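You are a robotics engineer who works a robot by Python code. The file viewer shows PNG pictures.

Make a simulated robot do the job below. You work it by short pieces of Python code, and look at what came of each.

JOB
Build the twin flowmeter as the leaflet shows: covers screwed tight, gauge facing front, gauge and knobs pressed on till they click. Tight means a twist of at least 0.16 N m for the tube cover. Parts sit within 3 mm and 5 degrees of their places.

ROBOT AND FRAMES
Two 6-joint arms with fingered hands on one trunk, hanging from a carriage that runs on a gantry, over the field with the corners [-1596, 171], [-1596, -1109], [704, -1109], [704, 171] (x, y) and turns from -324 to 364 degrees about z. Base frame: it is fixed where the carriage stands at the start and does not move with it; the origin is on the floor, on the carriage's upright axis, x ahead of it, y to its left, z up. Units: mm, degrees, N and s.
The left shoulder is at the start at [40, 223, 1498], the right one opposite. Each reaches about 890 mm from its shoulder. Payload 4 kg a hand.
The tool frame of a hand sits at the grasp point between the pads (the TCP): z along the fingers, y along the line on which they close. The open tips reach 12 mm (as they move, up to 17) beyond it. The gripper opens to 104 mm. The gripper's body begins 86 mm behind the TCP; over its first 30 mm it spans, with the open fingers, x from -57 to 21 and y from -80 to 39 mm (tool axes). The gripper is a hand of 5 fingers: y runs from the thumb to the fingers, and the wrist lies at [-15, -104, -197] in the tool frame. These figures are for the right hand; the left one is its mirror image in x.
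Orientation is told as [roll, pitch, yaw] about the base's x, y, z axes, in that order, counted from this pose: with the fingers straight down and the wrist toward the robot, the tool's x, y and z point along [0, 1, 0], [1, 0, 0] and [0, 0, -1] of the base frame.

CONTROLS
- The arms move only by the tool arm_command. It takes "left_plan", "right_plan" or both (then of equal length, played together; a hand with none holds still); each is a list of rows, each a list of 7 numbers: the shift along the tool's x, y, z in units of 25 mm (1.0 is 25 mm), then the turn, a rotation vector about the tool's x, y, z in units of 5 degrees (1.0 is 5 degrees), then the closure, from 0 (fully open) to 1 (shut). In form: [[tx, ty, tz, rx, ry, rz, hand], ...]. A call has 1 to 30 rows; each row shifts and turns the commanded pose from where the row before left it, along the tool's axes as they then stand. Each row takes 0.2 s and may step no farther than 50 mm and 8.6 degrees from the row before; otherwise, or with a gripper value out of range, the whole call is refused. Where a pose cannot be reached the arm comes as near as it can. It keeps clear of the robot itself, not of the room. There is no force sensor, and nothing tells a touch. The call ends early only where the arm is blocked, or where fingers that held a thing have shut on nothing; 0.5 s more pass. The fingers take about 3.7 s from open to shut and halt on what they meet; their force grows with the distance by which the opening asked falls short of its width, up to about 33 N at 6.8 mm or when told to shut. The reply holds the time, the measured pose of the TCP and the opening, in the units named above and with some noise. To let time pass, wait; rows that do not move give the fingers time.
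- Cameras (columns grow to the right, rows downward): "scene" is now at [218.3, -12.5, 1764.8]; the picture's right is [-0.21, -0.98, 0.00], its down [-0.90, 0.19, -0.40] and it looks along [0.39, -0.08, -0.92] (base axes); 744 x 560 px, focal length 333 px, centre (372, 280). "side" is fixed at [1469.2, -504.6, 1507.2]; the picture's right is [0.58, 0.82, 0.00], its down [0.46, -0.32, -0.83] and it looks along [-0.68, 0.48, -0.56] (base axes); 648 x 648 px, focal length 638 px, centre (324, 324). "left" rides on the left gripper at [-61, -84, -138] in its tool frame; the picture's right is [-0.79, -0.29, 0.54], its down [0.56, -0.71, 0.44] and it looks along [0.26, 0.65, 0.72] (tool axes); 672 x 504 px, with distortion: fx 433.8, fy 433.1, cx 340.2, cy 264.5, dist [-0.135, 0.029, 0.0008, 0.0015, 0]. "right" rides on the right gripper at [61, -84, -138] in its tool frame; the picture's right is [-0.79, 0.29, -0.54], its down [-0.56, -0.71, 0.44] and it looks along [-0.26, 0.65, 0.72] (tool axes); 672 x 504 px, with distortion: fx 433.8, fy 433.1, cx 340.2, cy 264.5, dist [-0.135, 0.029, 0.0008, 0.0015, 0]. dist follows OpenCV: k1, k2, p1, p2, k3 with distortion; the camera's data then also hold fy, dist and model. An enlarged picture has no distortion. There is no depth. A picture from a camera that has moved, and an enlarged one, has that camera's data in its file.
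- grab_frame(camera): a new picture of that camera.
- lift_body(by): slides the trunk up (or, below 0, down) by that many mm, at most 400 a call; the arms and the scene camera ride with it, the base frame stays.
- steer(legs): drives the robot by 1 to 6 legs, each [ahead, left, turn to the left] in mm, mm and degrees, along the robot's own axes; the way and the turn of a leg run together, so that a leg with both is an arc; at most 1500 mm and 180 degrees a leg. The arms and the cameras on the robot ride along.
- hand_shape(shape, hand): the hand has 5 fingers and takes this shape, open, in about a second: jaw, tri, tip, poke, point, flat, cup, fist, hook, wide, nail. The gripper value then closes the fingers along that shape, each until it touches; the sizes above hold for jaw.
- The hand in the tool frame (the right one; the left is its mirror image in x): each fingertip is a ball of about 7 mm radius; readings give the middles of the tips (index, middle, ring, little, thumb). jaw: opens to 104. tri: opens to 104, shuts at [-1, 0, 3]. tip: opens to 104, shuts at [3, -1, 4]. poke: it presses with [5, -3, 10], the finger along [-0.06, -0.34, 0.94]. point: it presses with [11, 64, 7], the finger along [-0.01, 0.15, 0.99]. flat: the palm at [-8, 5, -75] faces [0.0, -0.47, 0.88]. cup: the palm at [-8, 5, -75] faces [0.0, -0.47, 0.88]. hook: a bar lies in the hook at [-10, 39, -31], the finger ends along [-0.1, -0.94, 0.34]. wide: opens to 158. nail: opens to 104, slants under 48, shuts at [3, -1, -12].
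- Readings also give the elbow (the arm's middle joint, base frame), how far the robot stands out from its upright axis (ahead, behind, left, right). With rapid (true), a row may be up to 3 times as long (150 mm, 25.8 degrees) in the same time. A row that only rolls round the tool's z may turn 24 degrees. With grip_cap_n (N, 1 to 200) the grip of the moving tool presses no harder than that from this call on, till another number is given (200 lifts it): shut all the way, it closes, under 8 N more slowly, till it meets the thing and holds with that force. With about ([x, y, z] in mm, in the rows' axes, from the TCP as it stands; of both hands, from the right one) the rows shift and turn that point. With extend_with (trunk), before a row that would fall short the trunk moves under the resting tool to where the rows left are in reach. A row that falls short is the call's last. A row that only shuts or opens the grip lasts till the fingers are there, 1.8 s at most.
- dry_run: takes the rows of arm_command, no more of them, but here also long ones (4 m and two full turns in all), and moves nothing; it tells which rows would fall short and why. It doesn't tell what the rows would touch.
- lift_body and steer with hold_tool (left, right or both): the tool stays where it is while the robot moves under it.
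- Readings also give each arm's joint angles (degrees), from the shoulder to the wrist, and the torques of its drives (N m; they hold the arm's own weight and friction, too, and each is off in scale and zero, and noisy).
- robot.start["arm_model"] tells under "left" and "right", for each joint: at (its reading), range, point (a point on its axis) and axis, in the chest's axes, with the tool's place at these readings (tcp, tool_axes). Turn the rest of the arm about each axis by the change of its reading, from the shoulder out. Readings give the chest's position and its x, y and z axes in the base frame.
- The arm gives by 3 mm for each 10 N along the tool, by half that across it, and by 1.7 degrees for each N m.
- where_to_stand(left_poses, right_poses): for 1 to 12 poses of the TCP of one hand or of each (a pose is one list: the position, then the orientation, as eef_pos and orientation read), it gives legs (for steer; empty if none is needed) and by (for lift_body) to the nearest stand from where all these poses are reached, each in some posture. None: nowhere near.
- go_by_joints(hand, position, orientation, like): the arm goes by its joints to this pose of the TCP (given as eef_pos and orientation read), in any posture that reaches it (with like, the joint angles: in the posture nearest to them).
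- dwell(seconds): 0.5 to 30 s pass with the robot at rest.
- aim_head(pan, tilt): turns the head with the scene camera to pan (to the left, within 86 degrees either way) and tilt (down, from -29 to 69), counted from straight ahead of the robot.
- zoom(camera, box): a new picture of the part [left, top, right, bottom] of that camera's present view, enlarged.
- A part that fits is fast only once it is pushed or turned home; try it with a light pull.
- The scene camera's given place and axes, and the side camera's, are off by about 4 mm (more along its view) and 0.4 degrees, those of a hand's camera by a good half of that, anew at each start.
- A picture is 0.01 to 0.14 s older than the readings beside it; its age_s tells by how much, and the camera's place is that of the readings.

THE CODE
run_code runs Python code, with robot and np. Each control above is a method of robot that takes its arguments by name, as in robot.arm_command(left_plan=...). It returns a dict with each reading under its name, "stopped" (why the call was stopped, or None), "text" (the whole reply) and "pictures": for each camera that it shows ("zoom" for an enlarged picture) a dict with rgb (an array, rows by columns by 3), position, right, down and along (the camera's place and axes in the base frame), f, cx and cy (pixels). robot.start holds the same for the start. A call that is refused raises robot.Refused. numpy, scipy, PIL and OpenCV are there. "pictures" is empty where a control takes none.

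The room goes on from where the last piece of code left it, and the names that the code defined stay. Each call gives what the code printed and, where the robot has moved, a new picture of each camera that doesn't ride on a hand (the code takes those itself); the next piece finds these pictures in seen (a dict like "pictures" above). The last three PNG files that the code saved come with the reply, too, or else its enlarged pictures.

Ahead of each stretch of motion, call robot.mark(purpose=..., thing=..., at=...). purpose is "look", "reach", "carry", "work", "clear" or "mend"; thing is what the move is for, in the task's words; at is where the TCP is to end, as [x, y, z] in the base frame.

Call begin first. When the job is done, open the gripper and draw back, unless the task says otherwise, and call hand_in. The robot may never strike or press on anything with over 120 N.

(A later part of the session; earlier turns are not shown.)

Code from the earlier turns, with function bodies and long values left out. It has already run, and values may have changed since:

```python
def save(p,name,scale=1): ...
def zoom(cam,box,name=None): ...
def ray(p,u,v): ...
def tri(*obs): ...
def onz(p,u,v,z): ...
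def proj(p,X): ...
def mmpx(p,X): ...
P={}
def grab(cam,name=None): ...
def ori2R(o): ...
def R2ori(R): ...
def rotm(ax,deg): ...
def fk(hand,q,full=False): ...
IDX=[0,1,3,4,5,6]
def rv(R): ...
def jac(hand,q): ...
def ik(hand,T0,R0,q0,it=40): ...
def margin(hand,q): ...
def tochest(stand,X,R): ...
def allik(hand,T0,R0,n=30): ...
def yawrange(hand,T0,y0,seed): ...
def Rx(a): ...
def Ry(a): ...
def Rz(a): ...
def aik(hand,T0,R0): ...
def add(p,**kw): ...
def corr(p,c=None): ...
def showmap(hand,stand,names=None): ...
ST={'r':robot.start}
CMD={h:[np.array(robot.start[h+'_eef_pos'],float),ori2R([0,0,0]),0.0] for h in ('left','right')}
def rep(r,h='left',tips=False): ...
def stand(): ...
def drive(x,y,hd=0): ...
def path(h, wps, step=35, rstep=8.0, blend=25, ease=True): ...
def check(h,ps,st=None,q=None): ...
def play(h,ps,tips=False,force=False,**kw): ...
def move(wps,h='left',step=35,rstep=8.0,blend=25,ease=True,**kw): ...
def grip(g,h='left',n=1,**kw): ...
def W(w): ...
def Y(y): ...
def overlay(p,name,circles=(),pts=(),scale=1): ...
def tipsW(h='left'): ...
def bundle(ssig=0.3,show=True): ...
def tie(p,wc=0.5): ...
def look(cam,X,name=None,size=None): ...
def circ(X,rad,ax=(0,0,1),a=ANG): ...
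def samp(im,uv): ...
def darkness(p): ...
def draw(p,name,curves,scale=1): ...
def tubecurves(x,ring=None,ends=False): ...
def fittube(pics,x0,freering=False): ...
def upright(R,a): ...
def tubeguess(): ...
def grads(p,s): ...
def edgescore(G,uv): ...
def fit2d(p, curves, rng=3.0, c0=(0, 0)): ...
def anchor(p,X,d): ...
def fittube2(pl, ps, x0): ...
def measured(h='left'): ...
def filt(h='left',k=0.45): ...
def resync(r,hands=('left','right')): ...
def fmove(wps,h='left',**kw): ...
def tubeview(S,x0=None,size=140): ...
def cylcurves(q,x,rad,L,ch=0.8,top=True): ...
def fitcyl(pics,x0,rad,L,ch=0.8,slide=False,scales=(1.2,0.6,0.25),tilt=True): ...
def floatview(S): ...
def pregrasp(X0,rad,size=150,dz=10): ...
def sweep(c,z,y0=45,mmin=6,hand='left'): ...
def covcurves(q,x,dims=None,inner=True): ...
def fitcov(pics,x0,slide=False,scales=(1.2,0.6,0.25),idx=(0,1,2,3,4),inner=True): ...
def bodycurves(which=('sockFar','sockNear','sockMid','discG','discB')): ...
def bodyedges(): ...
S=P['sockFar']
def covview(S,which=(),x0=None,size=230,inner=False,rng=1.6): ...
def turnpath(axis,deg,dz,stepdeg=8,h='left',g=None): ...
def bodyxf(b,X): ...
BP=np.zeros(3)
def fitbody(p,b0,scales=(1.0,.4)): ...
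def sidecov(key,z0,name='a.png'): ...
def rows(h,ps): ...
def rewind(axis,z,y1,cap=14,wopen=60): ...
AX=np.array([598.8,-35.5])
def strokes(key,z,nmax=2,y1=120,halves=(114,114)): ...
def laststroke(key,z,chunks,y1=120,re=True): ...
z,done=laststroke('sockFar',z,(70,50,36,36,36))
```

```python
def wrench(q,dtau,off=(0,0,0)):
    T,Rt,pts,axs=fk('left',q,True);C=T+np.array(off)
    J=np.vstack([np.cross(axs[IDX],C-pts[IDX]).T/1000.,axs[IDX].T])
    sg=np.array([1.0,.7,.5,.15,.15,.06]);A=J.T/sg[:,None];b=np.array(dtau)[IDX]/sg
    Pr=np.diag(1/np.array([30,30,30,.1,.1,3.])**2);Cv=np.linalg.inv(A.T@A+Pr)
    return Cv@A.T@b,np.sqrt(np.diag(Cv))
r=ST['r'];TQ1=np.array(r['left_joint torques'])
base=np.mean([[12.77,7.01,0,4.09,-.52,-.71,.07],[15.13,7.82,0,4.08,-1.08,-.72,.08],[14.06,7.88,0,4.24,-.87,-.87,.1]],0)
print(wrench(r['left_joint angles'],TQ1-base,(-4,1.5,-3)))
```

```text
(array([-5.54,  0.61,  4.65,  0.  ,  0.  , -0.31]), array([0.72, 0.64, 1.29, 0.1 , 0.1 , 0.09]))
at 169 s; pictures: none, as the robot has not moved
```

```python
robot.mark(purpose='clear',thing='tube cover',at=[600,-20,1010])
r=grip(W(60));print(wrench(r['left_joint angles'],TQ1-np.array(r['left_joint torques']),(-4,1.5,-3)))
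z,p=sidecov('sockFar',850,'c.png')
T=CMD['left'][0]
r=fmove([(T+[0,0,45],Y(-60),None),([600,-20,1010],Y(10),None)],step=20,blend=10)
robot.mark(purpose='reach',thing='second tube cover',at=[945,62,907])
r=drive(stand()[0]+345,-300)
R=Y(55);T=np.r_[P['cov2top'][:2]+[0.9,1.0],907]-R@[1.0,-0.3,0]
r=fmove([(T+[0,0,40],R,None),(T,R,None)],step=16,tips=True,grip_cap_n=14)
B1=look('left',P['cov2top']-[0,0,25],size=260);B2=look('side',P['cov2top']-[0,0,50])
x,s=fitcov([B1,B2],np.r_[945,62,807.7,0,0,-1],slide=True,idx=(0,1));print(x[:6],s)
T,R=B1['est'];it=R.T@(x[:3]-T);print('in tool',it)
draw(B1,'a.png',covcurves(corr(B1),x),1.2);draw(B2,'b.png',[c+corr(B2)['right']*x[5] for c in covcurves(corr(B2),x)],1.2)
```

```text
t 170.3 stop None | pos [597.4, -35.0, 949.6] ori [0.1, 0.1, -108.1] w 62.0 | meas-cmd [-1.4   0.5   2.93] | q [27.9, 18.4, 0.0, 58.3, 49.6, -103.9, -113.7] tq [15.58, 5.53, -0.46, 5.04, -0.18, -0.42, 0.11]
  tips [[-9.1, 36.8, 4.1], [9.7, 38.2, 4.4], [25.9, -7.1, -56.2], [42.2, -9.7, -62.5], [-0.2, -38.0, 4.1]] base [131.1, -377.9, -0.2] chest [130.2, -379.1, 1498.8] elbow [351.3, -50.1, 1222.7]
(array([-7.33,  3.16,  3.44, -0.02, -0.  , -0.4 ]), array([0.72, 0.64, 1.29, 0.1 , 0.1 , 0.09]))
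cover z 849.98 body [-0.93  0.27 -0.08]
t 174.2 stop None | pos [598.7, -20.2, 1013.4] ori [-0.2, -0.2, 10.0] w 62.0 | meas-cmd [-1.3 -0.2  3.4] | q [-3.6, 15.1, 0.0, 106.0, 6.0, -65.8, 15.7] tq [7.68, 5.24, -0.63, 6.05, -0.97, 0.59, 0.03]
t 176.7 stop None | pos [939.5, 57.1, 1013.2] ori [-0.1, -0.2, 9.7] w 62.0 | meas-cmd [-0.58  0.17  1.17] | q [-3.6, 15.1, 0.0, 106.0, 6.0, -65.8, 15.6] tq [8.13, 4.77, -0.6, 6.24, -1.04, 0.64, 0.08]
  tips [[-9.1, 36.8, 4.1], [10.2, 37.0, 4.2], [25.9, -7.1, -56.2], [42.2, -9.7, -62.5], [-0.2, -38.0, 4.1]] base [469.3, -305.5, -0.5] chest [470.3, -302.5, 1498.4] elbow [523.2, 8.0, 1161.3]
t 179.2 stop None | pos [945.2, 60.9, 909.0] ori [-0.1, 0.0, 54.6] w 62.0 | meas-cmd [-0.82 -1.04  2.  ] | q [4.0, 2.0, 0.0, 75.5, -32.2, -60.9, 66.9] tq [9.27, 1.37, -0.52, 6.06, -1.32, 0.21, 0.03]
  tips [[-9.1, 36.8, 4.1], [10.2, 37.0, 4.2], [25.9, -7.1, -56.2], [42.2, -9.7, -62.5], [-0.2, -38.0, 4.1]] base [470.5, -299.0, -0.6] chest [470.7, -302.4, 1498.4] elbow [564.9, -66.6, 1156.2]
[945.18  62.09 807.7    0.     0.    -1.31] 32.6456089007099
in tool [  0.9    0.63 100.7 ]
at 179 s; pictures: scene, side, c.png, a.png, b.png
```

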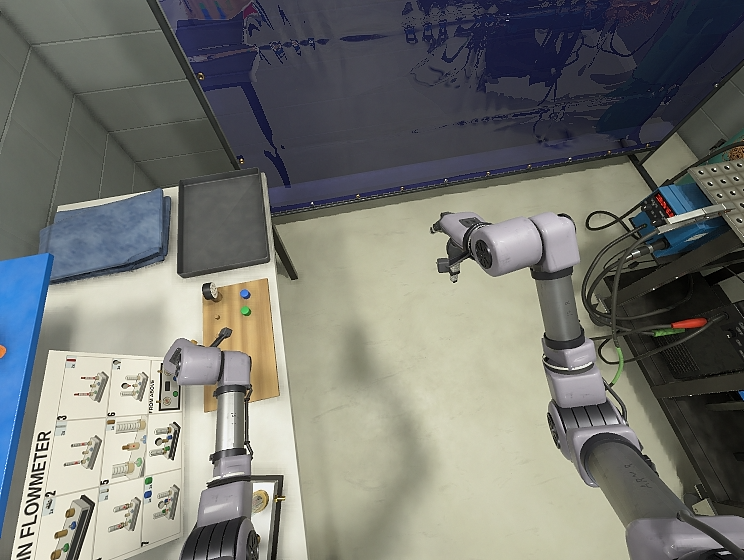

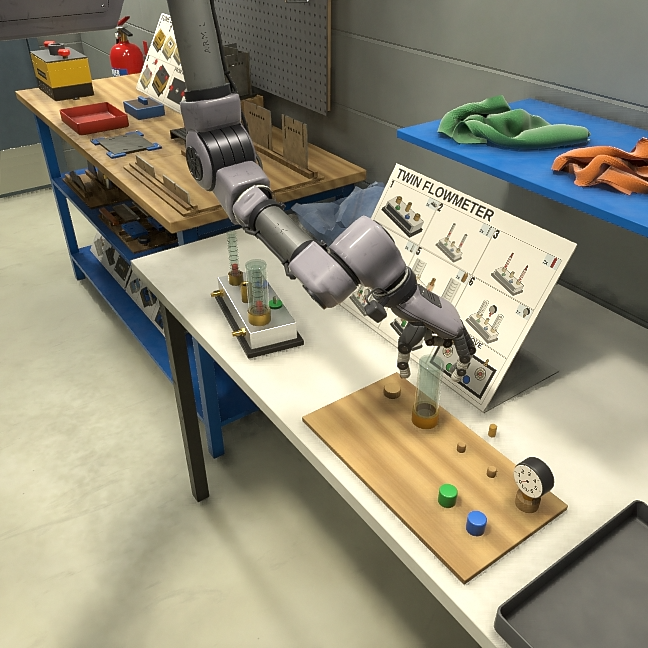

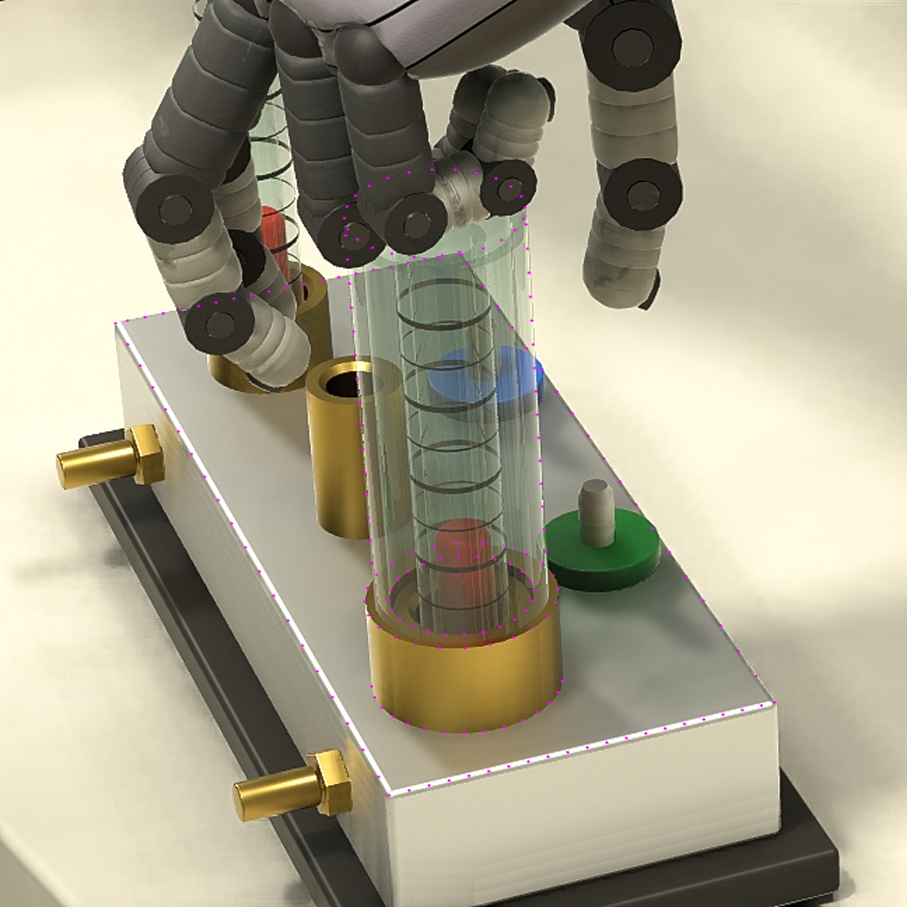

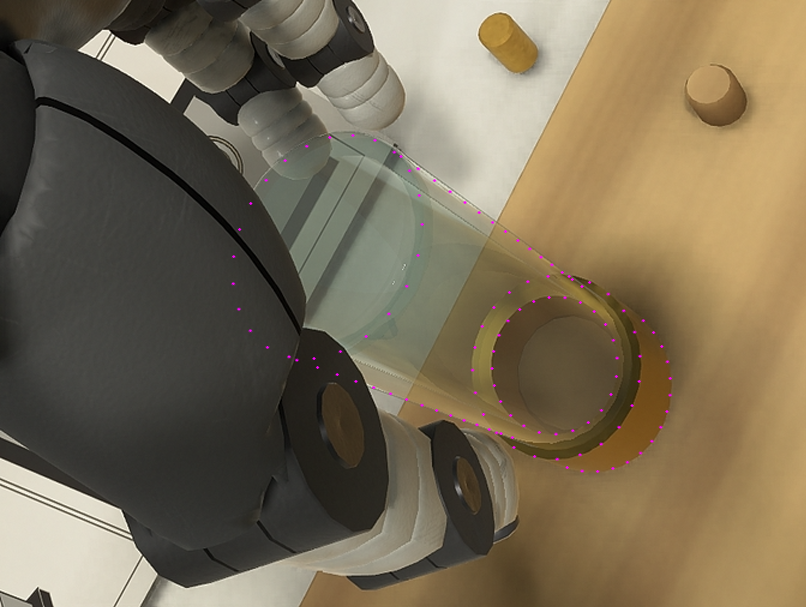

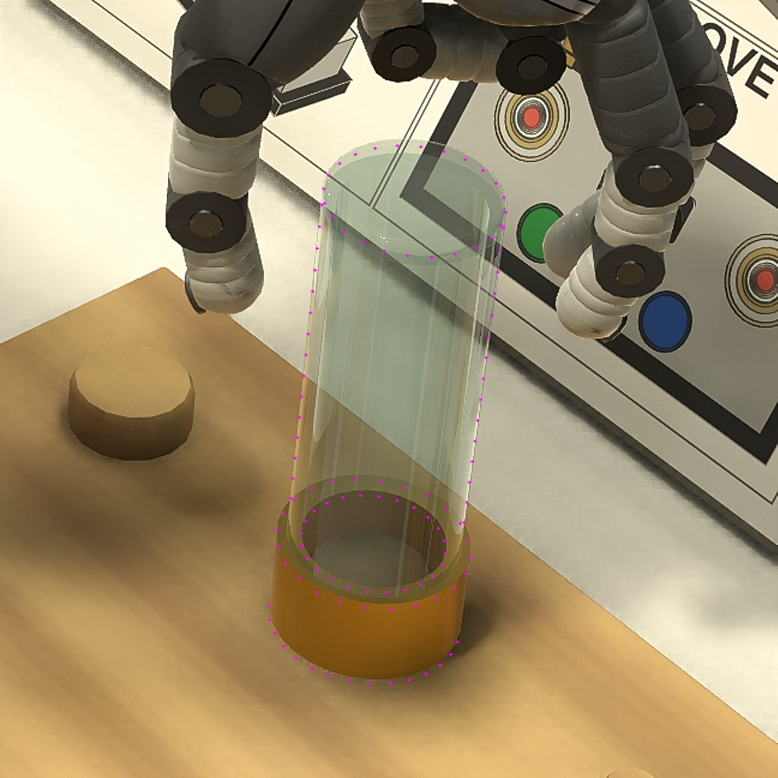

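```python
T,R,g=CMD['left'];T=T+R@[-0.3,0.6,0.5]
r=play('left',[(T,R,W(52)),(T,R,1.0)],tips=True,grip_cap_n=14)
assert 25<r['left_gripper_width']<40
robot.mark(purpose='carry',thing='second tube cover',at=[452,-4,955])
r=fmove([(T+[0,0,35],None,None),([935,40,1086],Y(78),None)],step=20,blend=15,tips=True)
r=drive(stand()[0]-482,stand()[1]-44)
S=P['sockNear']
E1=look('side',S+[0,0,150],size=125);E2=look('left',CMD['left'][0]-[0,0,40],size=240)
T,R=E2['est'];x,s=fitcov([E2,E1],np.r_[T+R@[0.3,-0.3,99.5],0,0,-1],slide=True,scales=(2,1,.5,.25));print(x[:6],s)
HB=R.T@(x[:3]-T);HA=R.T@np.array([x[3],x[4],117]);print('bottom in tool',HB,HA)
draw(E2,'a.png',covcurves(corr(E2),x)+bodycurves()+bodyedges(),1.4);draw(E1,'b.png',[c+corr(E1)['right']*x[5] for c in covcurves(corr(E1),x)],1.4)
```

```text
t 181.5 stop None | pos [945.1, 61.3, 908.1] ori [-0.1, 0.0, 54.6] w 30.1 | meas-cmd [-1.21 -0.34  0.81] | q [4.2, 2.1, 0.0, 75.0, -32.1, -60.6, 67.0] tq [9.74, 2.11, -0.38, 5.52, -1.29, 0.22, 0.03]
  tips [[-7.2, 21.9, 4.3], [10.3, 20.7, 3.9], [26.1, -7.6, -60.8], [42.1, -9.6, -67.2], [-0.3, -23.7, 2.9]] base [470.4, -299.0, -0.6] chest [470.7, -302.4, 1498.4] elbow [571.1, -67.8, 1157.6]
t 184.2 stop None | pos [936.1, 41.1, 1085.9] ori [-0.3, -0.1, 77.8] w 30.0 | meas-cmd [ 1.1  1.1 -0.1] | q [11.6, -4.4, 0.0, 98.7, -41.2, -98.8, 68.3] tq [12.5, -0.34, -0.35, 6.07, -1.59, 0.21, 0.05]
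  tips [[-6.5, 20.9, 4.7], [10.6, 21.4, 3.7], [27.2, -4.7, -65.2], [42.5, -7.1, -70.8], [-0.3, -23.7, 2.9]] base [470.4, -299.0, -0.6] chest [470.6, -302.3, 1498.4] elbow [610.0, -106.9, 1170.1]
t 187.3 stop None | pos [444.2, -4.0, 1085.8] ori [-0.2, 0.0, 78.2] w 30.0 | meas-cmd [-0.64 -0.67  0.31] | q [11.6, -4.4, 0.0, 98.7, -41.2, -98.8, 68.3] tq [12.34, 0.14, -0.72, 5.73, -1.51, 0.27, 0.01]
  tips [[-6.5, 20.9, 4.7], [10.6, 21.4, 3.7], [27.2, -4.7, -65.2], [42.5, -7.1, -70.8], [-0.3, -23.7, 2.9]] base [-17.1, -348.8, -0.4] chest [-19.3, -347.9, 1498.8] elbow [121.6, -153.3, 1171.2]
[442.38  -3.85 987.1    2.52   0.87  -0.35] 45.72913691085473
bottom in tool [ 2.28 -0.65 98.54] [  -2.56    1.4  -116.99]
at 187 s; pictures: scene, side, a.png, b.png
```

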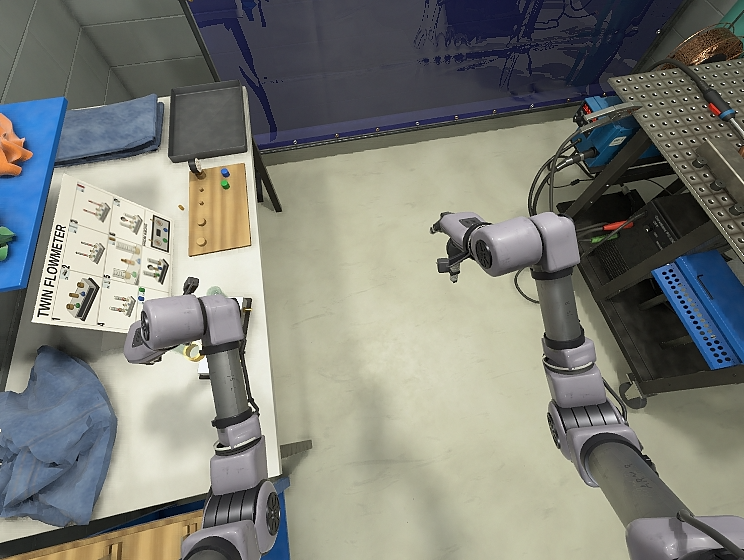

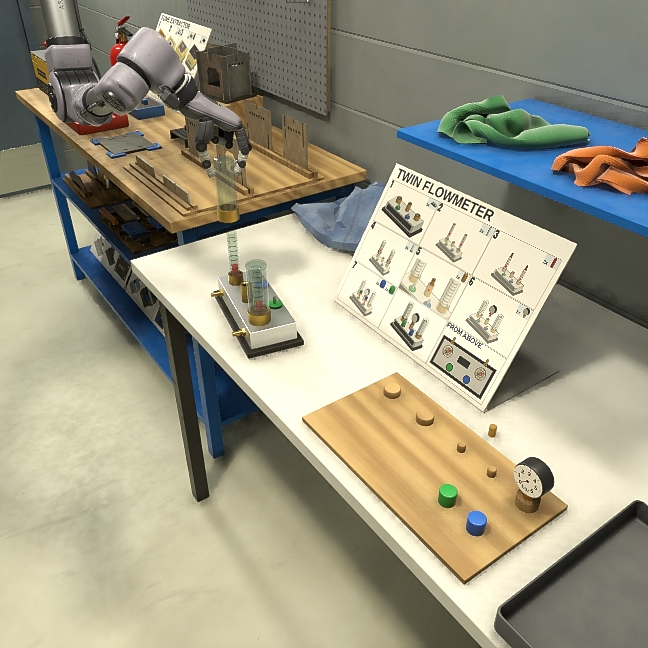

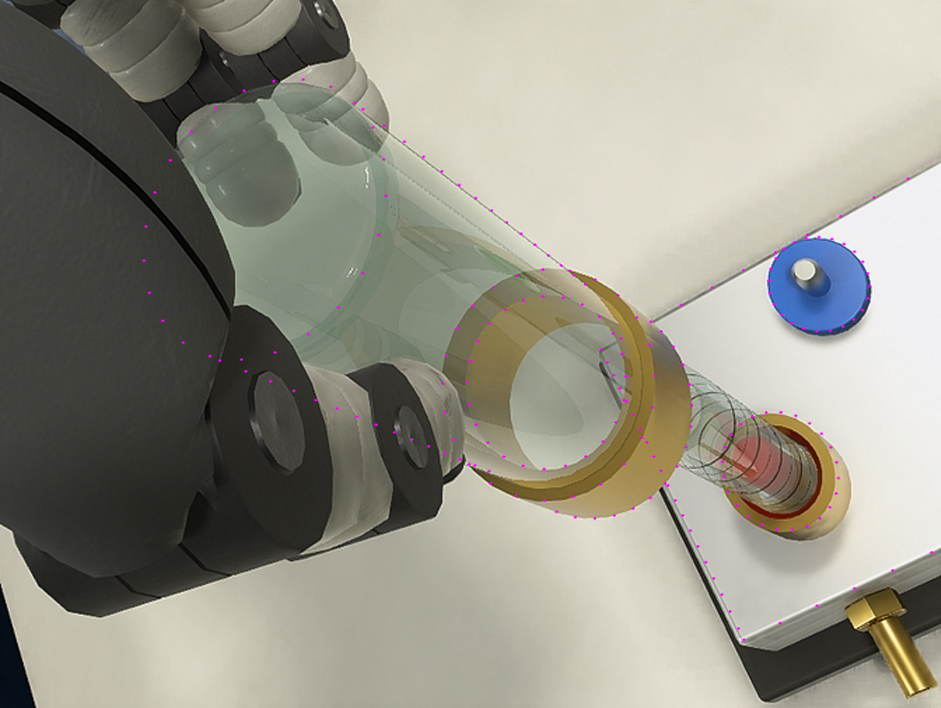

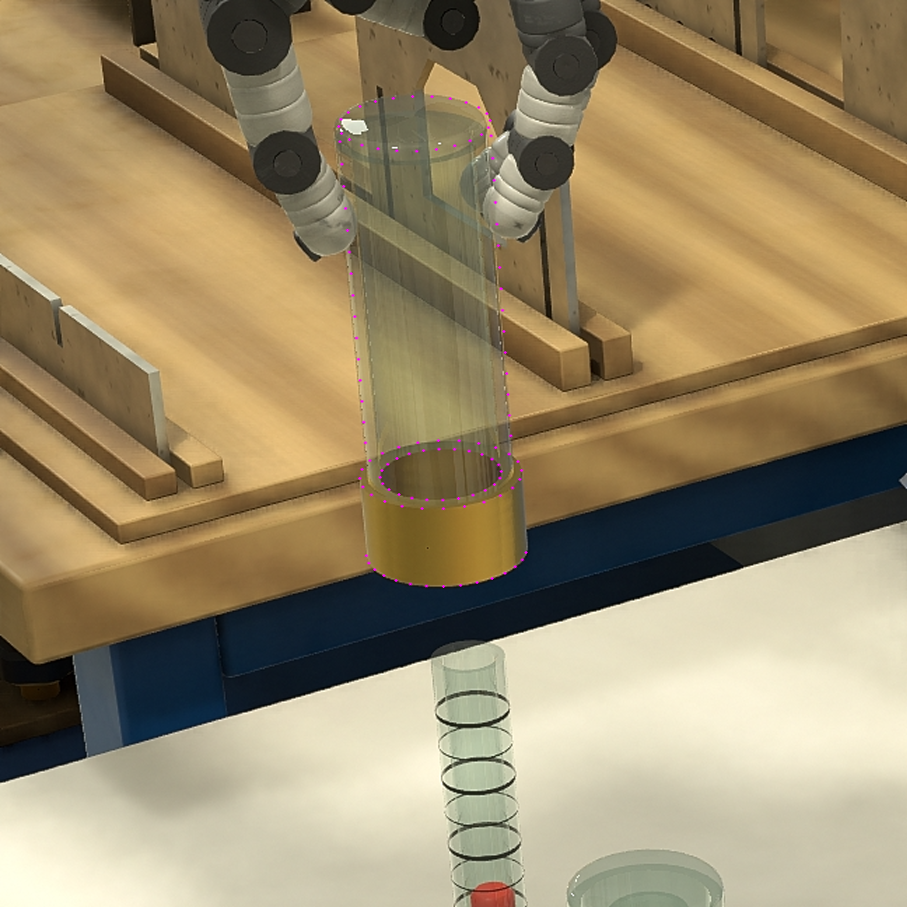

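```python
B=S+[0.4,0.5,0]
R1=upright(Y(80),HA);R2=upright(Y(104),HA)
r=fmove([(np.r_[B[:2],972]-R1@HB,R1,None),(B+[0,0,7]-R2@HB,R2,None)],step=12,blend=3,tips=True)
x,E1,E2=covview(S,('discB','sockMid'),rng=2.0)
```

```text
t 190.1 stop None | pos [452.7, -3.6, 973.3] ori [-1.3, -0.8, 103.9] w 30.0 | meas-cmd [ 0.05  1.36 -0.74] | q [16.7, -4.3, 0.0, 70.2, -40.9, -96.0, 105.1] tq [13.74, 0.13, -0.57, 6.09, -1.58, -0.27, 0.01]
  tips [[-6.5, 20.9, 4.7], [10.6, 21.4, 3.7], [27.2, -4.7, -65.2], [42.5, -7.1, -70.8], [-0.3, -23.7, 2.9]] base [-17.6, -348.9, -0.4] chest [-19.7, -347.9, 1498.8] elbow [147.9, -152.7, 1177.4]
side shift [ 0.21 -0.22] anchor [-0.23 -1.53  0.  ]
cover [452.52  -4.86 875.53  -0.51  -0.7 ] 38.45619903277964 off [0.52 0.11 7.06] in tool [ 2.14 -0.68 97.99] [  -1.97    0.98 -116.98]
at 190 s; pictures: scene, side, a.png, b.png
```

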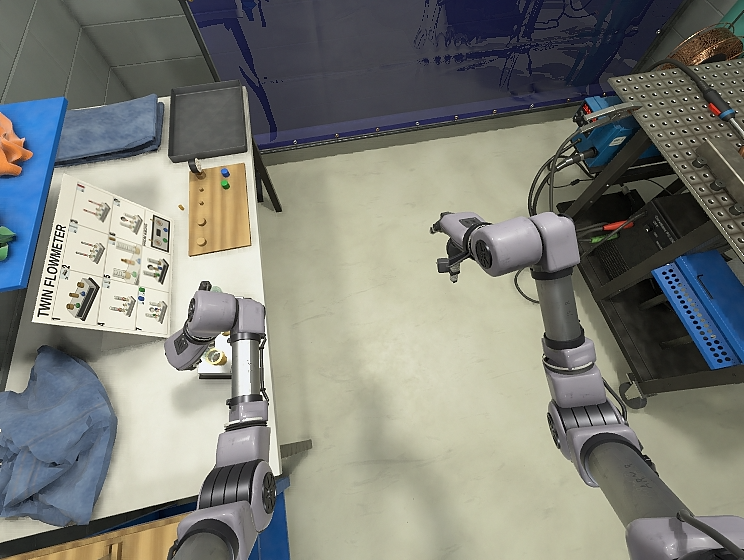

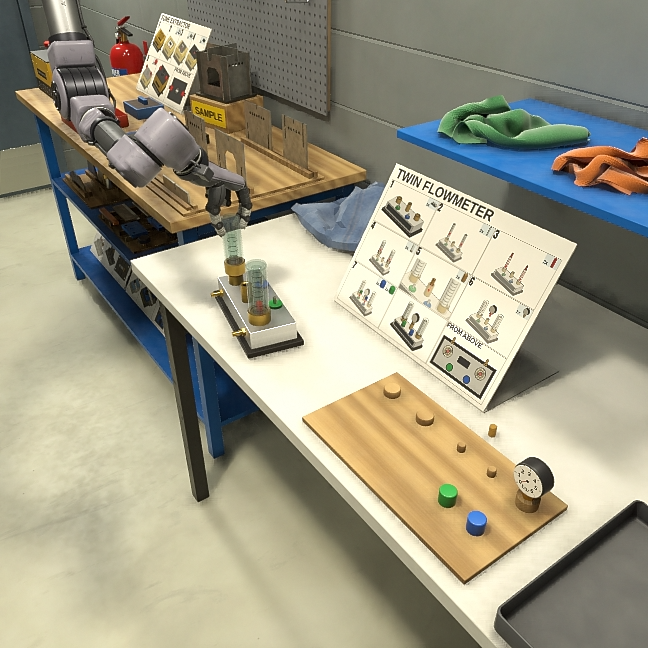

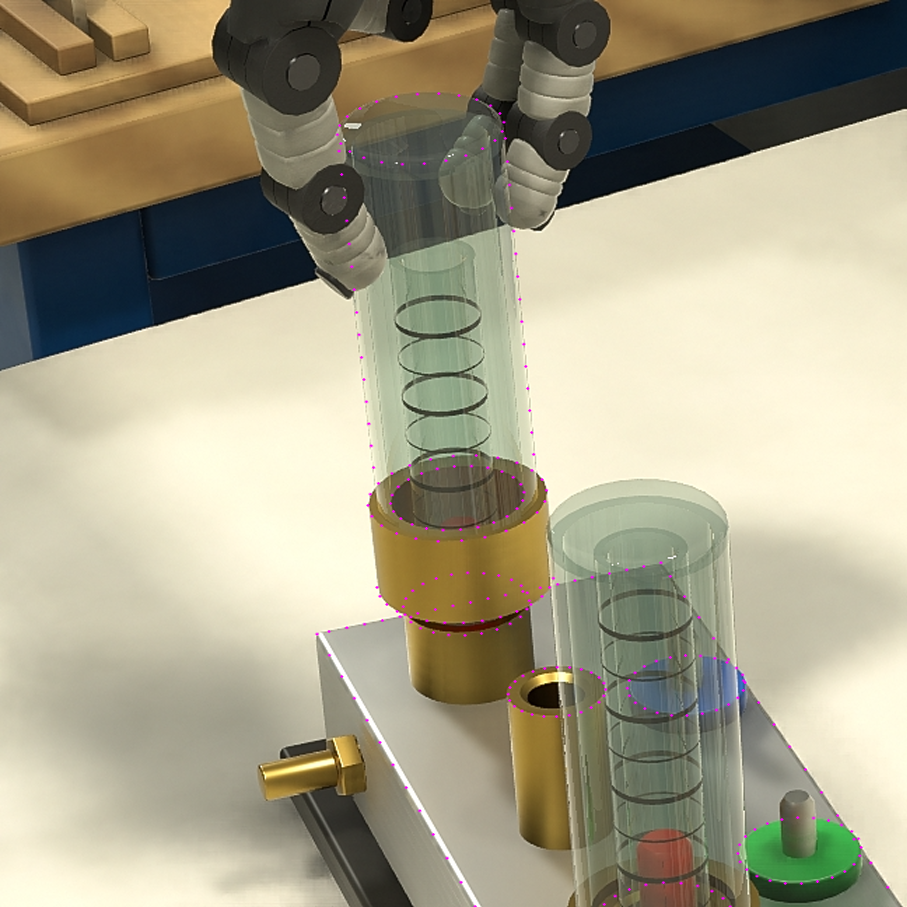

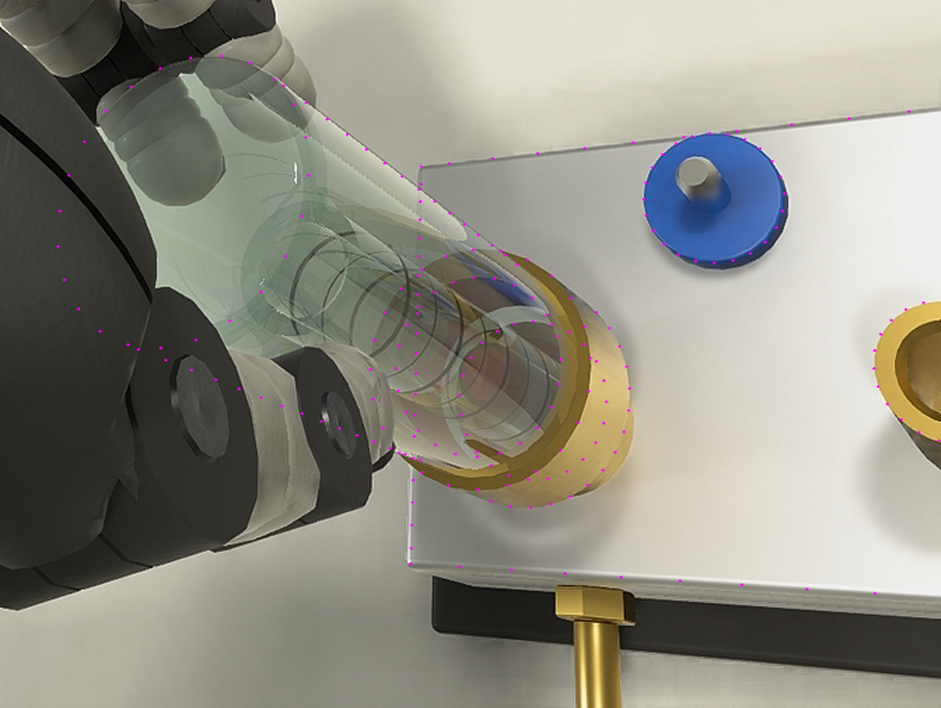

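```python
T=CMD['left'][0]+[-0.4,-0.1,0]
r=move([(T-[0,0,2],None,None),(T-[0,0,22.3],None,None)],step=4,blend=1,tips=True)
x,E1,E2=covview(S,('discB','sockMid'),rng=2.0)
z,p=sidecov('sockNear',856,'c.png');Z0N=z
assert abs(z-856)<1.2 and np.hypot(x[3],x[4])<3
robot.mark(purpose='work',thing='second tube cover',at=[452,-4,948])
T,R,_=CMD['left'];AX=(T+R@(HB+HA*96/117))[:2];print(AX)
r=play('left',turnpath(AX,-212,-1.2),tips=True)
z,p=sidecov('sockNear',z-1.2,'c.png')
```

```text
t 191.8 stop None | pos [451.0, -4.9, 953.7] ori [-1.4, -0.9, 103.8] w 29.5 | meas-cmd [-1.56 -0.51  2.21] | q [16.8, -4.1, 0.0, 66.3, -40.6, -93.0, 107.5] tq [12.18, -0.98, -0.49, 4.61, -0.87, 0.03, 0.06]
  tips [[-7.4, 21.9, 4.0], [10.6, 21.4, 3.7], [27.2, -4.7, -65.2], [42.5, -7.1, -70.8], [-0.3, -23.7, 2.9]] base [-17.6, -348.9, -0.4] chest [-19.7, -347.6, 1498.8] elbow [150.1, -151.9, 1180.6]
side shift [ 0.21 -0.23] anchor [ 0.97 -0.75  0.  ]
cover [451.47  -5.26 855.48  -0.32   0.82] 37.17741892218878 off [ -0.53  -0.29 -12.99] in tool [ 2.79 -1.04 98.18] [  -2.74    2.71 -116.94]
cover z 855.77 body [-0.24  0.1  -0.02]
[452.32  -3.9 ]
t 197.8 stop None | pos [451.6, -4.1, 952.6] ori [-0.7, -1.0, -108.0] w 29.9 | meas-cmd [-0.76 -0.74  2.31] | q [30.2, 18.2, 0.0, 54.7, 49.4, -104.4, -114.6] tq [15.26, 7.05, -0.61, 4.42, -0.97, -0.01, -0.09]
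  tips [[-7.4, 21.9, 4.0], [10.6, 21.4, 3.7], [27.2, -4.7, -65.2], [42.5, -7.1, -70.8], [-0.7, -23.4, 2.6]] base [-17.6, -348.9, -0.4] chest [-19.7, -348.1, 1498.8] elbow [214.4, -18.6, 1231.5]
cover z 854.57 body [-0.21  0.11 -0.03]
at 198 s; pictures: scene, side, a.png, b.png, c.png
```

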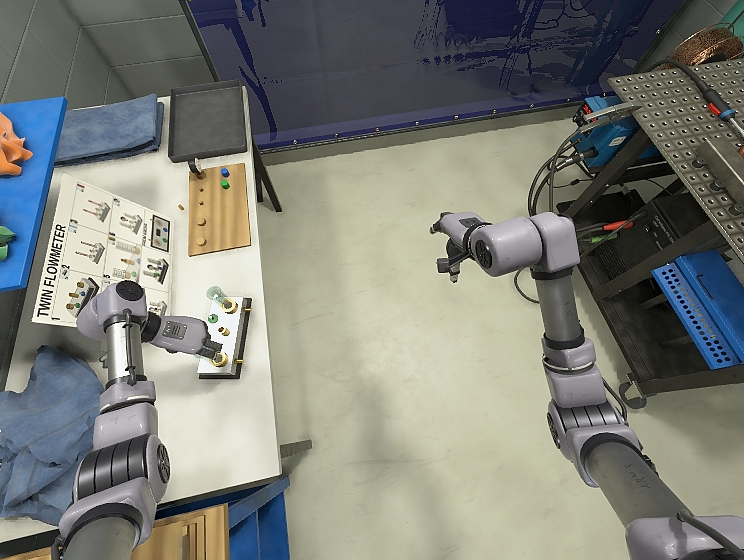

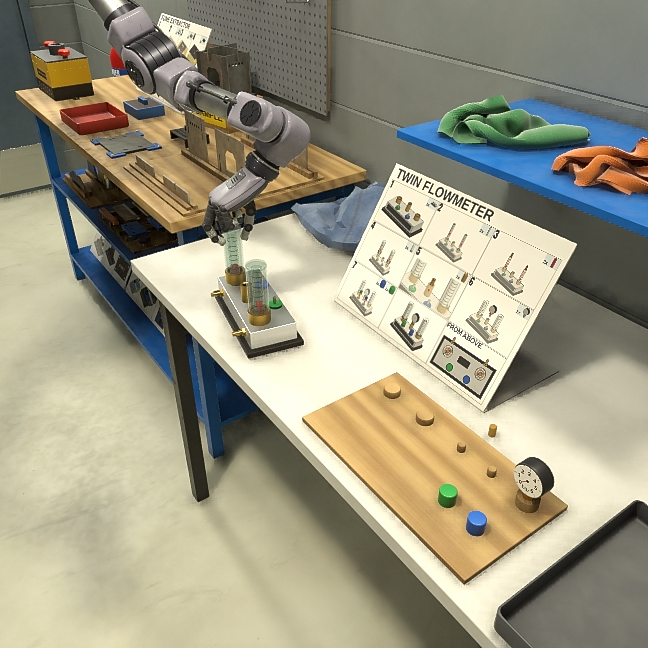

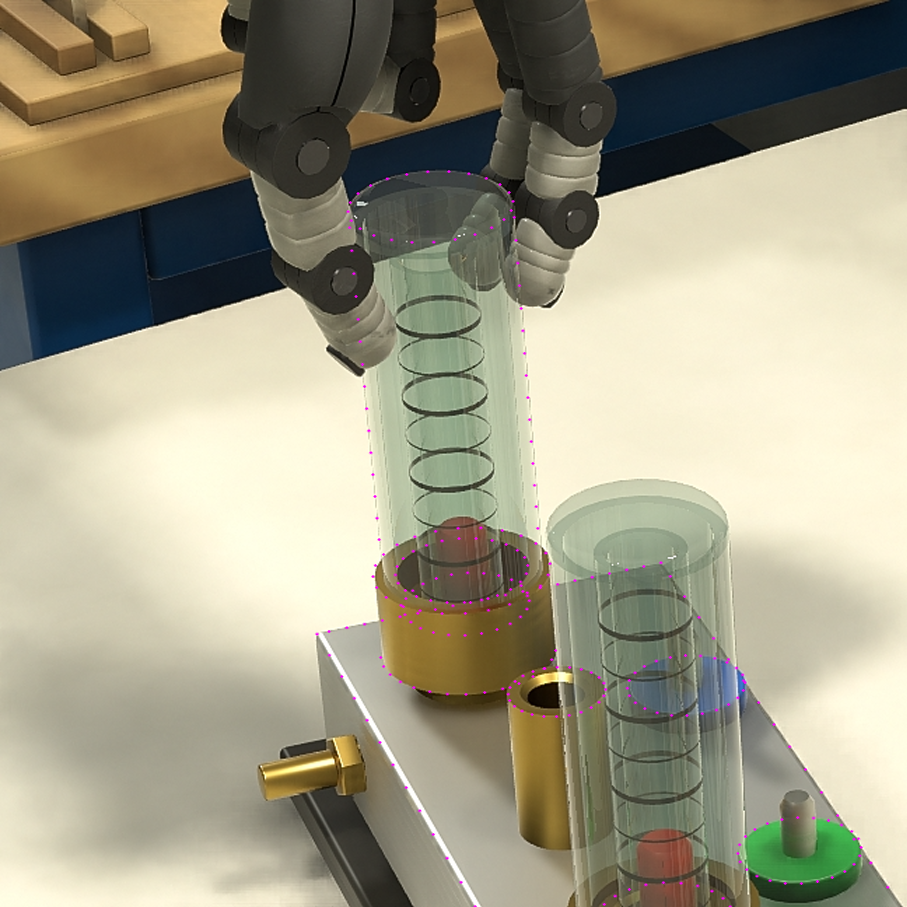

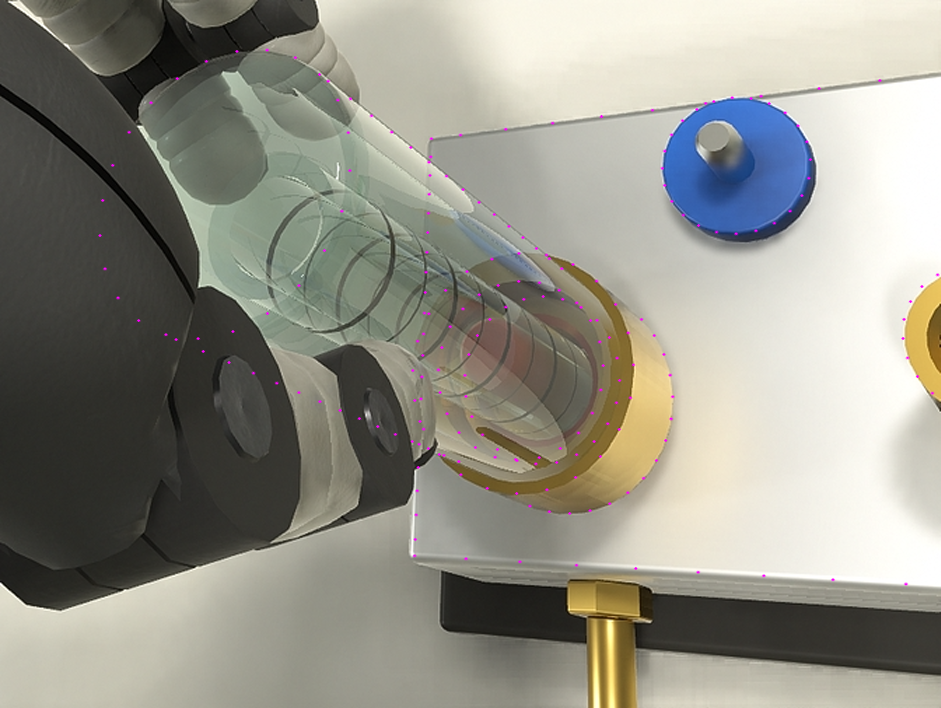

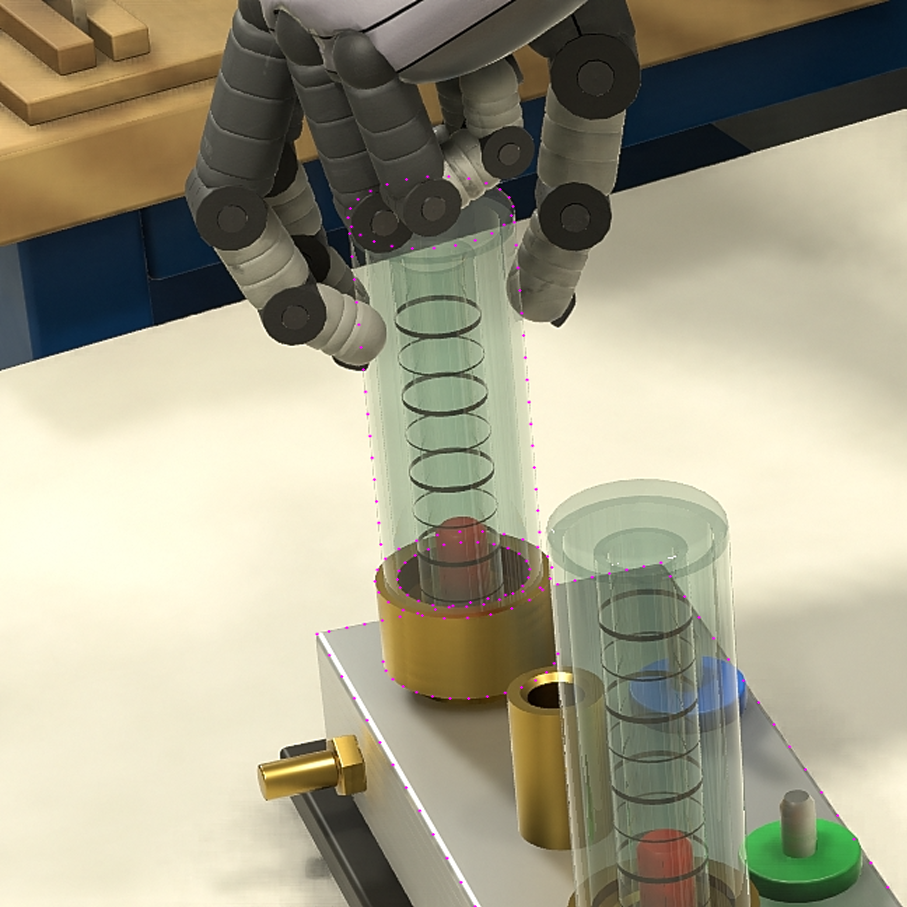

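```python
AX=np.array([452.6,-4.1]);BASES=[]
for i in range(3):
    z,done=strokes('sockNear',z,1,y1=122,halves=(230,));BASES.append(ST['r']['left_joint torques'])
    if done:break
print(z,done)
```

```text
t 205.3 stop None | pos [451.3, -3.6, 952.8] ori [-0.3, 0.2, 121.9] w 30.7 | meas-cmd [-1.3   0.5   0.73] | q [23.3, -2.8, 0.0, 58.1, -33.5, -102.0, 122.8] tq [14.67, 0.39, -0.74, 4.53, -1.5, -0.5, 0.07]
  tips [[-7.4, 21.9, 4.0], [10.8, 21.2, 4.0], [25.6, -6.3, -60.2], [41.7, -9.5, -66.2], [-0.4, -23.9, 3.1]] base [-17.5, -348.9, -0.4] chest [-19.6, -348.0, 1498.8] elbow [184.7, -147.5, 1196.2]
t 211.8 stop None | pos [453.4, -4.5, 951.0] ori [0.2, -0.4, -107.9] w 31.4 | meas-cmd [ 0.8 -0.4  0.5] | q [29.1, 18.3, 0.0, 56.6, 49.6, -103.8, -114.3] tq [14.96, 6.33, -0.75, 4.92, -0.6, 0.05, -0.07]
  tips [[-8.7, 22.0, 3.8], [10.8, 21.2, 4.0], [26.9, -4.1, -65.9], [42.8, -6.8, -71.4], [-0.1, -22.9, 2.1]] base [-17.6, -348.9, -0.4] chest [-19.7, -348.0, 1498.7] elbow [207.3, -20.8, 1226.8]
cover z 853.19 body [-0.21  0.11 -0.03]
   sank 1.39 of 1.28
t 219.1 stop None | pos [452.9, -3.1, 951.0] ori [-0.2, 0.3, 121.6] w 30.9 | meas-cmd [0.3  1.   0.31] | q [23.7, -2.7, 0.0, 57.2, -33.3, -101.3, 123.0] tq [14.77, -0.4, -0.75, 4.94, -1.14, -0.44, -0.01]
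  tips [[-6.9, 21.5, 4.1], [10.8, 21.2, 4.0], [25.9, -7.3, -59.9], [42.3, -9.0, -64.6], [0.1, -23.7, 3.0]] base [-17.6, -348.9, -0.4] chest [-19.7, -347.8, 1498.8] elbow [185.2, -144.4, 1194.3]
t 225.6 stop None | pos [450.9, -5.2, 949.4] ori [0.2, -0.4, -108.4] w 29.3 | meas-cmd [-1.7  -1.1   0.29] | q [29.0, 18.1, 0.0, 56.3, 49.4, -103.6, -115.0] tq [16.71, 4.73, -0.26, 4.94, -0.35, 1.31, -0.31]
  tips [[-6.9, 21.5, 4.1], [10.8, 21.2, 4.0], [27.2, -4.8, -66.0], [42.4, -6.4, -70.1], [-0.5, -23.6, 2.3]] base [-17.6, -348.9, -0.4] chest [-20.4, -348.1, 1498.3] elbow [208.0, -17.5, 1228.3]
cover z 851.96 body [-0.23  0.11 -0.03]
   sank 1.22 of 1.28
t 233.6 stop None | pos [451.1, -3.6, 948.4] ori [-0.2, 0.0, 121.9] w 29.6 | meas-cmd [-1.5   0.5  -1.06] | q [23.7, -2.8, 0.0, 56.7, -33.3, -101.1, 123.4] tq [15.84, -0.12, -0.61, 5.68, -1.17, -0.04, 0.09]
  tips [[-6.4, 22.0, 4.6], [10.4, 19.7, 4.0], [27.1, -5.9, -65.1], [41.4, -7.7, -69.2], [0.5, -23.5, 3.6]] base [-17.6, -348.9, -0.4] chest [-20.3, -348.2, 1498.3] elbow [186.0, -141.9, 1198.1]
t 239.9 stop None | pos [453.1, -3.9, 946.6] ori [0.7, -0.2, -107.8] w 29.0 | meas-cmd [ 0.5   0.2  -1.28] | q [29.0, 18.1, 0.0, 55.9, 49.4, -102.8, -115.0] tq [15.85, 5.65, -0.44, 4.81, -0.16, 0.25, -0.06]
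  tips [[-6.4, 22.0, 4.6], [10.4, 19.7, 4.0], [26.7, -3.7, -65.2], [43.0, -7.0, -70.5], [0.5, -23.5, 3.6]] base [-17.5, -348.9, -0.4] chest [-20.1, -348.3, 1498.3] elbow [207.0, -16.9, 1226.6]
cover z 850.58 body [-0.22  0.11 -0.03]
   sank 1.39 of 1.28
850.5750651041665 False
at 240 s; pictures: scene, side, a.png
```

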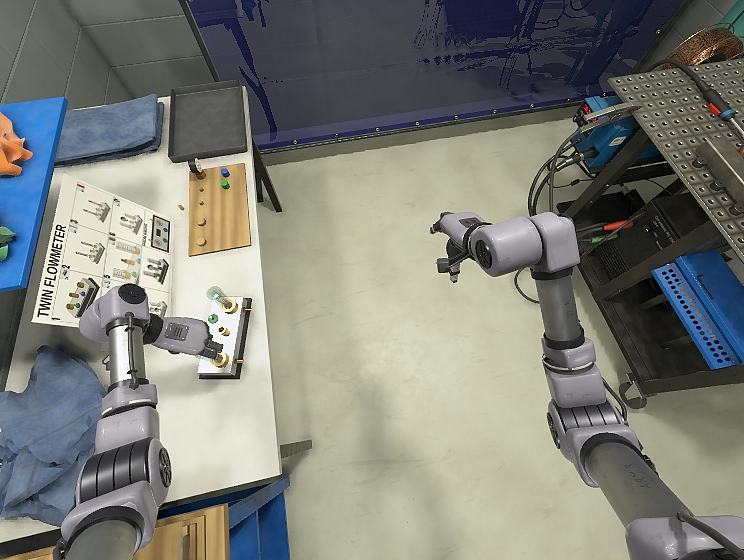

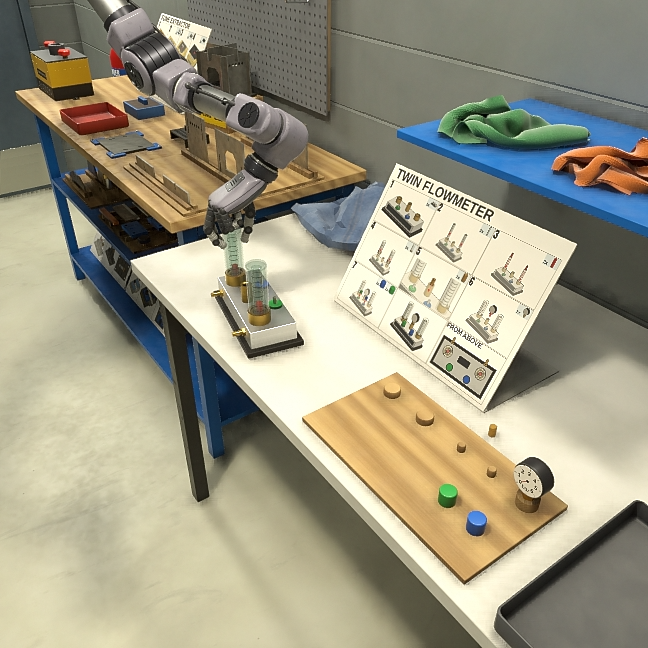

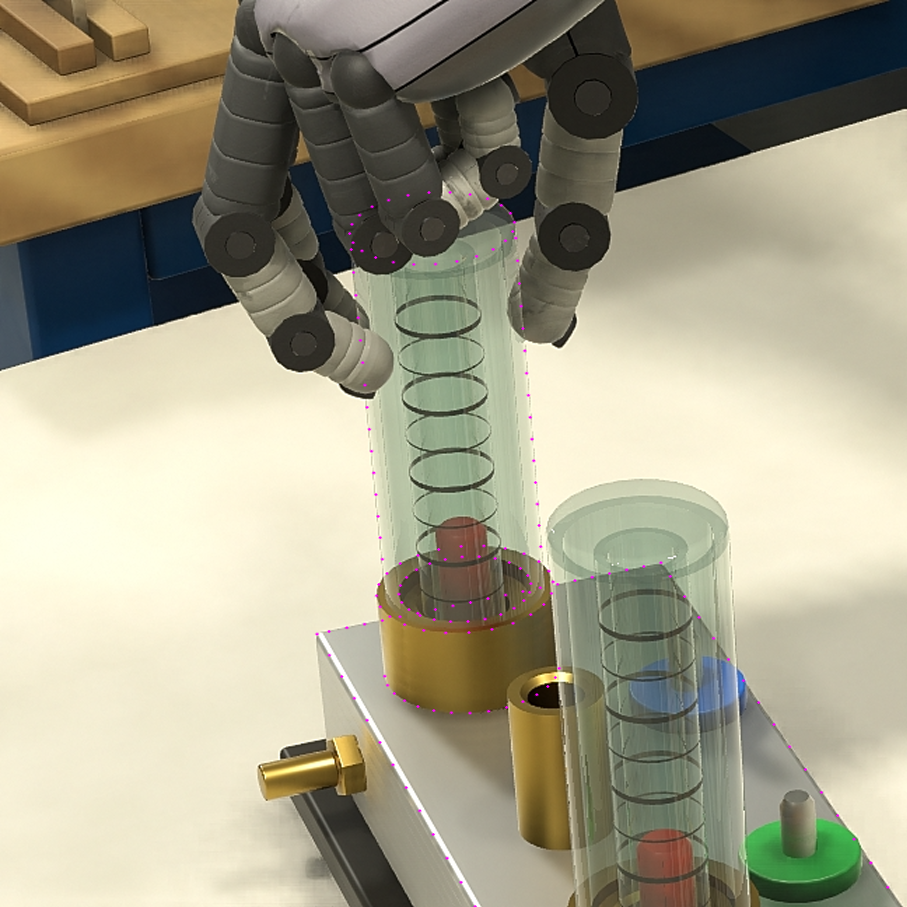

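```python
z,done=laststroke('sockNear',z,(190,40),y1=122);print(z,done)
r=ST['r'];TQ1=np.array(r['left_joint torques']);off=np.r_[AX-np.array(r['left_eef_pos'][:2]),-3]
print(wrench(r['left_joint angles'],TQ1-np.mean(BASES,0),off))
E2=look('left',S+[0,0,35],'b.png',size=230)
```

```text
t 247.2 stop None | pos [452.6, -3.1, 945.9] ori [-0.2, 0.3, 121.8] w 31.7 | meas-cmd [ 0.    1.   -2.18] | q [23.9, -2.7, 0.0, 56.1, -32.9, -100.5, 123.5] tq [15.51, -0.52, -0.51, 4.93, -1.28, -0.38, 0.04]
  tips [[-6.4, 22.0, 4.6], [9.4, 23.2, 4.0], [26.6, -6.7, -59.5], [41.4, -10.1, -65.9], [0.5, -23.5, 3.6]] base [-17.6, -348.9, -0.4] chest [-20.1, -348.2, 1498.3] elbow [184.9, -143.5, 1195.3]
t 252.7 stop None | pos [450.8, -4.9, 944.1] ori [0.4, -0.5, -67.6] w 30.9 | meas-cmd [-1.8  -0.8  -2.42] | q [12.5, 23.7, 0.0, 78.1, 58.9, -80.1, -74.9] tq [12.86, 6.6, -0.58, 4.79, -0.32, 0.7, -0.35]
  tips [[-6.4, 22.0, 4.6], [10.2, 21.6, 3.0], [26.8, -4.7, -66.2], [42.8, -6.7, -70.3], [-3.3, -23.1, 2.6]] base [-17.6, -348.9, -0.4] chest [-20.4, -348.2, 1498.3] elbow [117.6, 11.7, 1195.8]
cover z 849.71 body [-0.23  0.12 -0.03]
   lag 0.19
t 254.4 stop None | pos [457.5, -5.5, 944.2] ori [1.0, 0.2, -108.1] w 27.6 | meas-cmd [ 4.9 -1.4 -2.1] | q [29.7, 17.7, 0.0, 54.5, 48.6, -101.9, -116.1] tq [13.03, 7.58, -0.7, 3.01, -1.06, -2.26, 0.19]
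  tips [[-7.8, 23.7, 4.3], [9.4, 17.7, 2.7], [26.8, -4.7, -66.2], [42.8, -6.7, -70.3], [6.3, -21.4, 1.8]] base [-17.5, -348.9, -0.4] chest [-18.9, -348.5, 1497.6] elbow [210.1, -21.4, 1229.0]
cover z 849.7 body [-0.21  0.11 -0.03]
   lag 0.41
849.7035373263886 True
(array([-10.88,   1.45,   6.  ,   0.01,   0.01,  -0.22]), array([0.72, 0.64, 1.29, 0.1 , 0.1 , 0.09]))
at 254 s; pictures: scene, side, a.png, b.png
```

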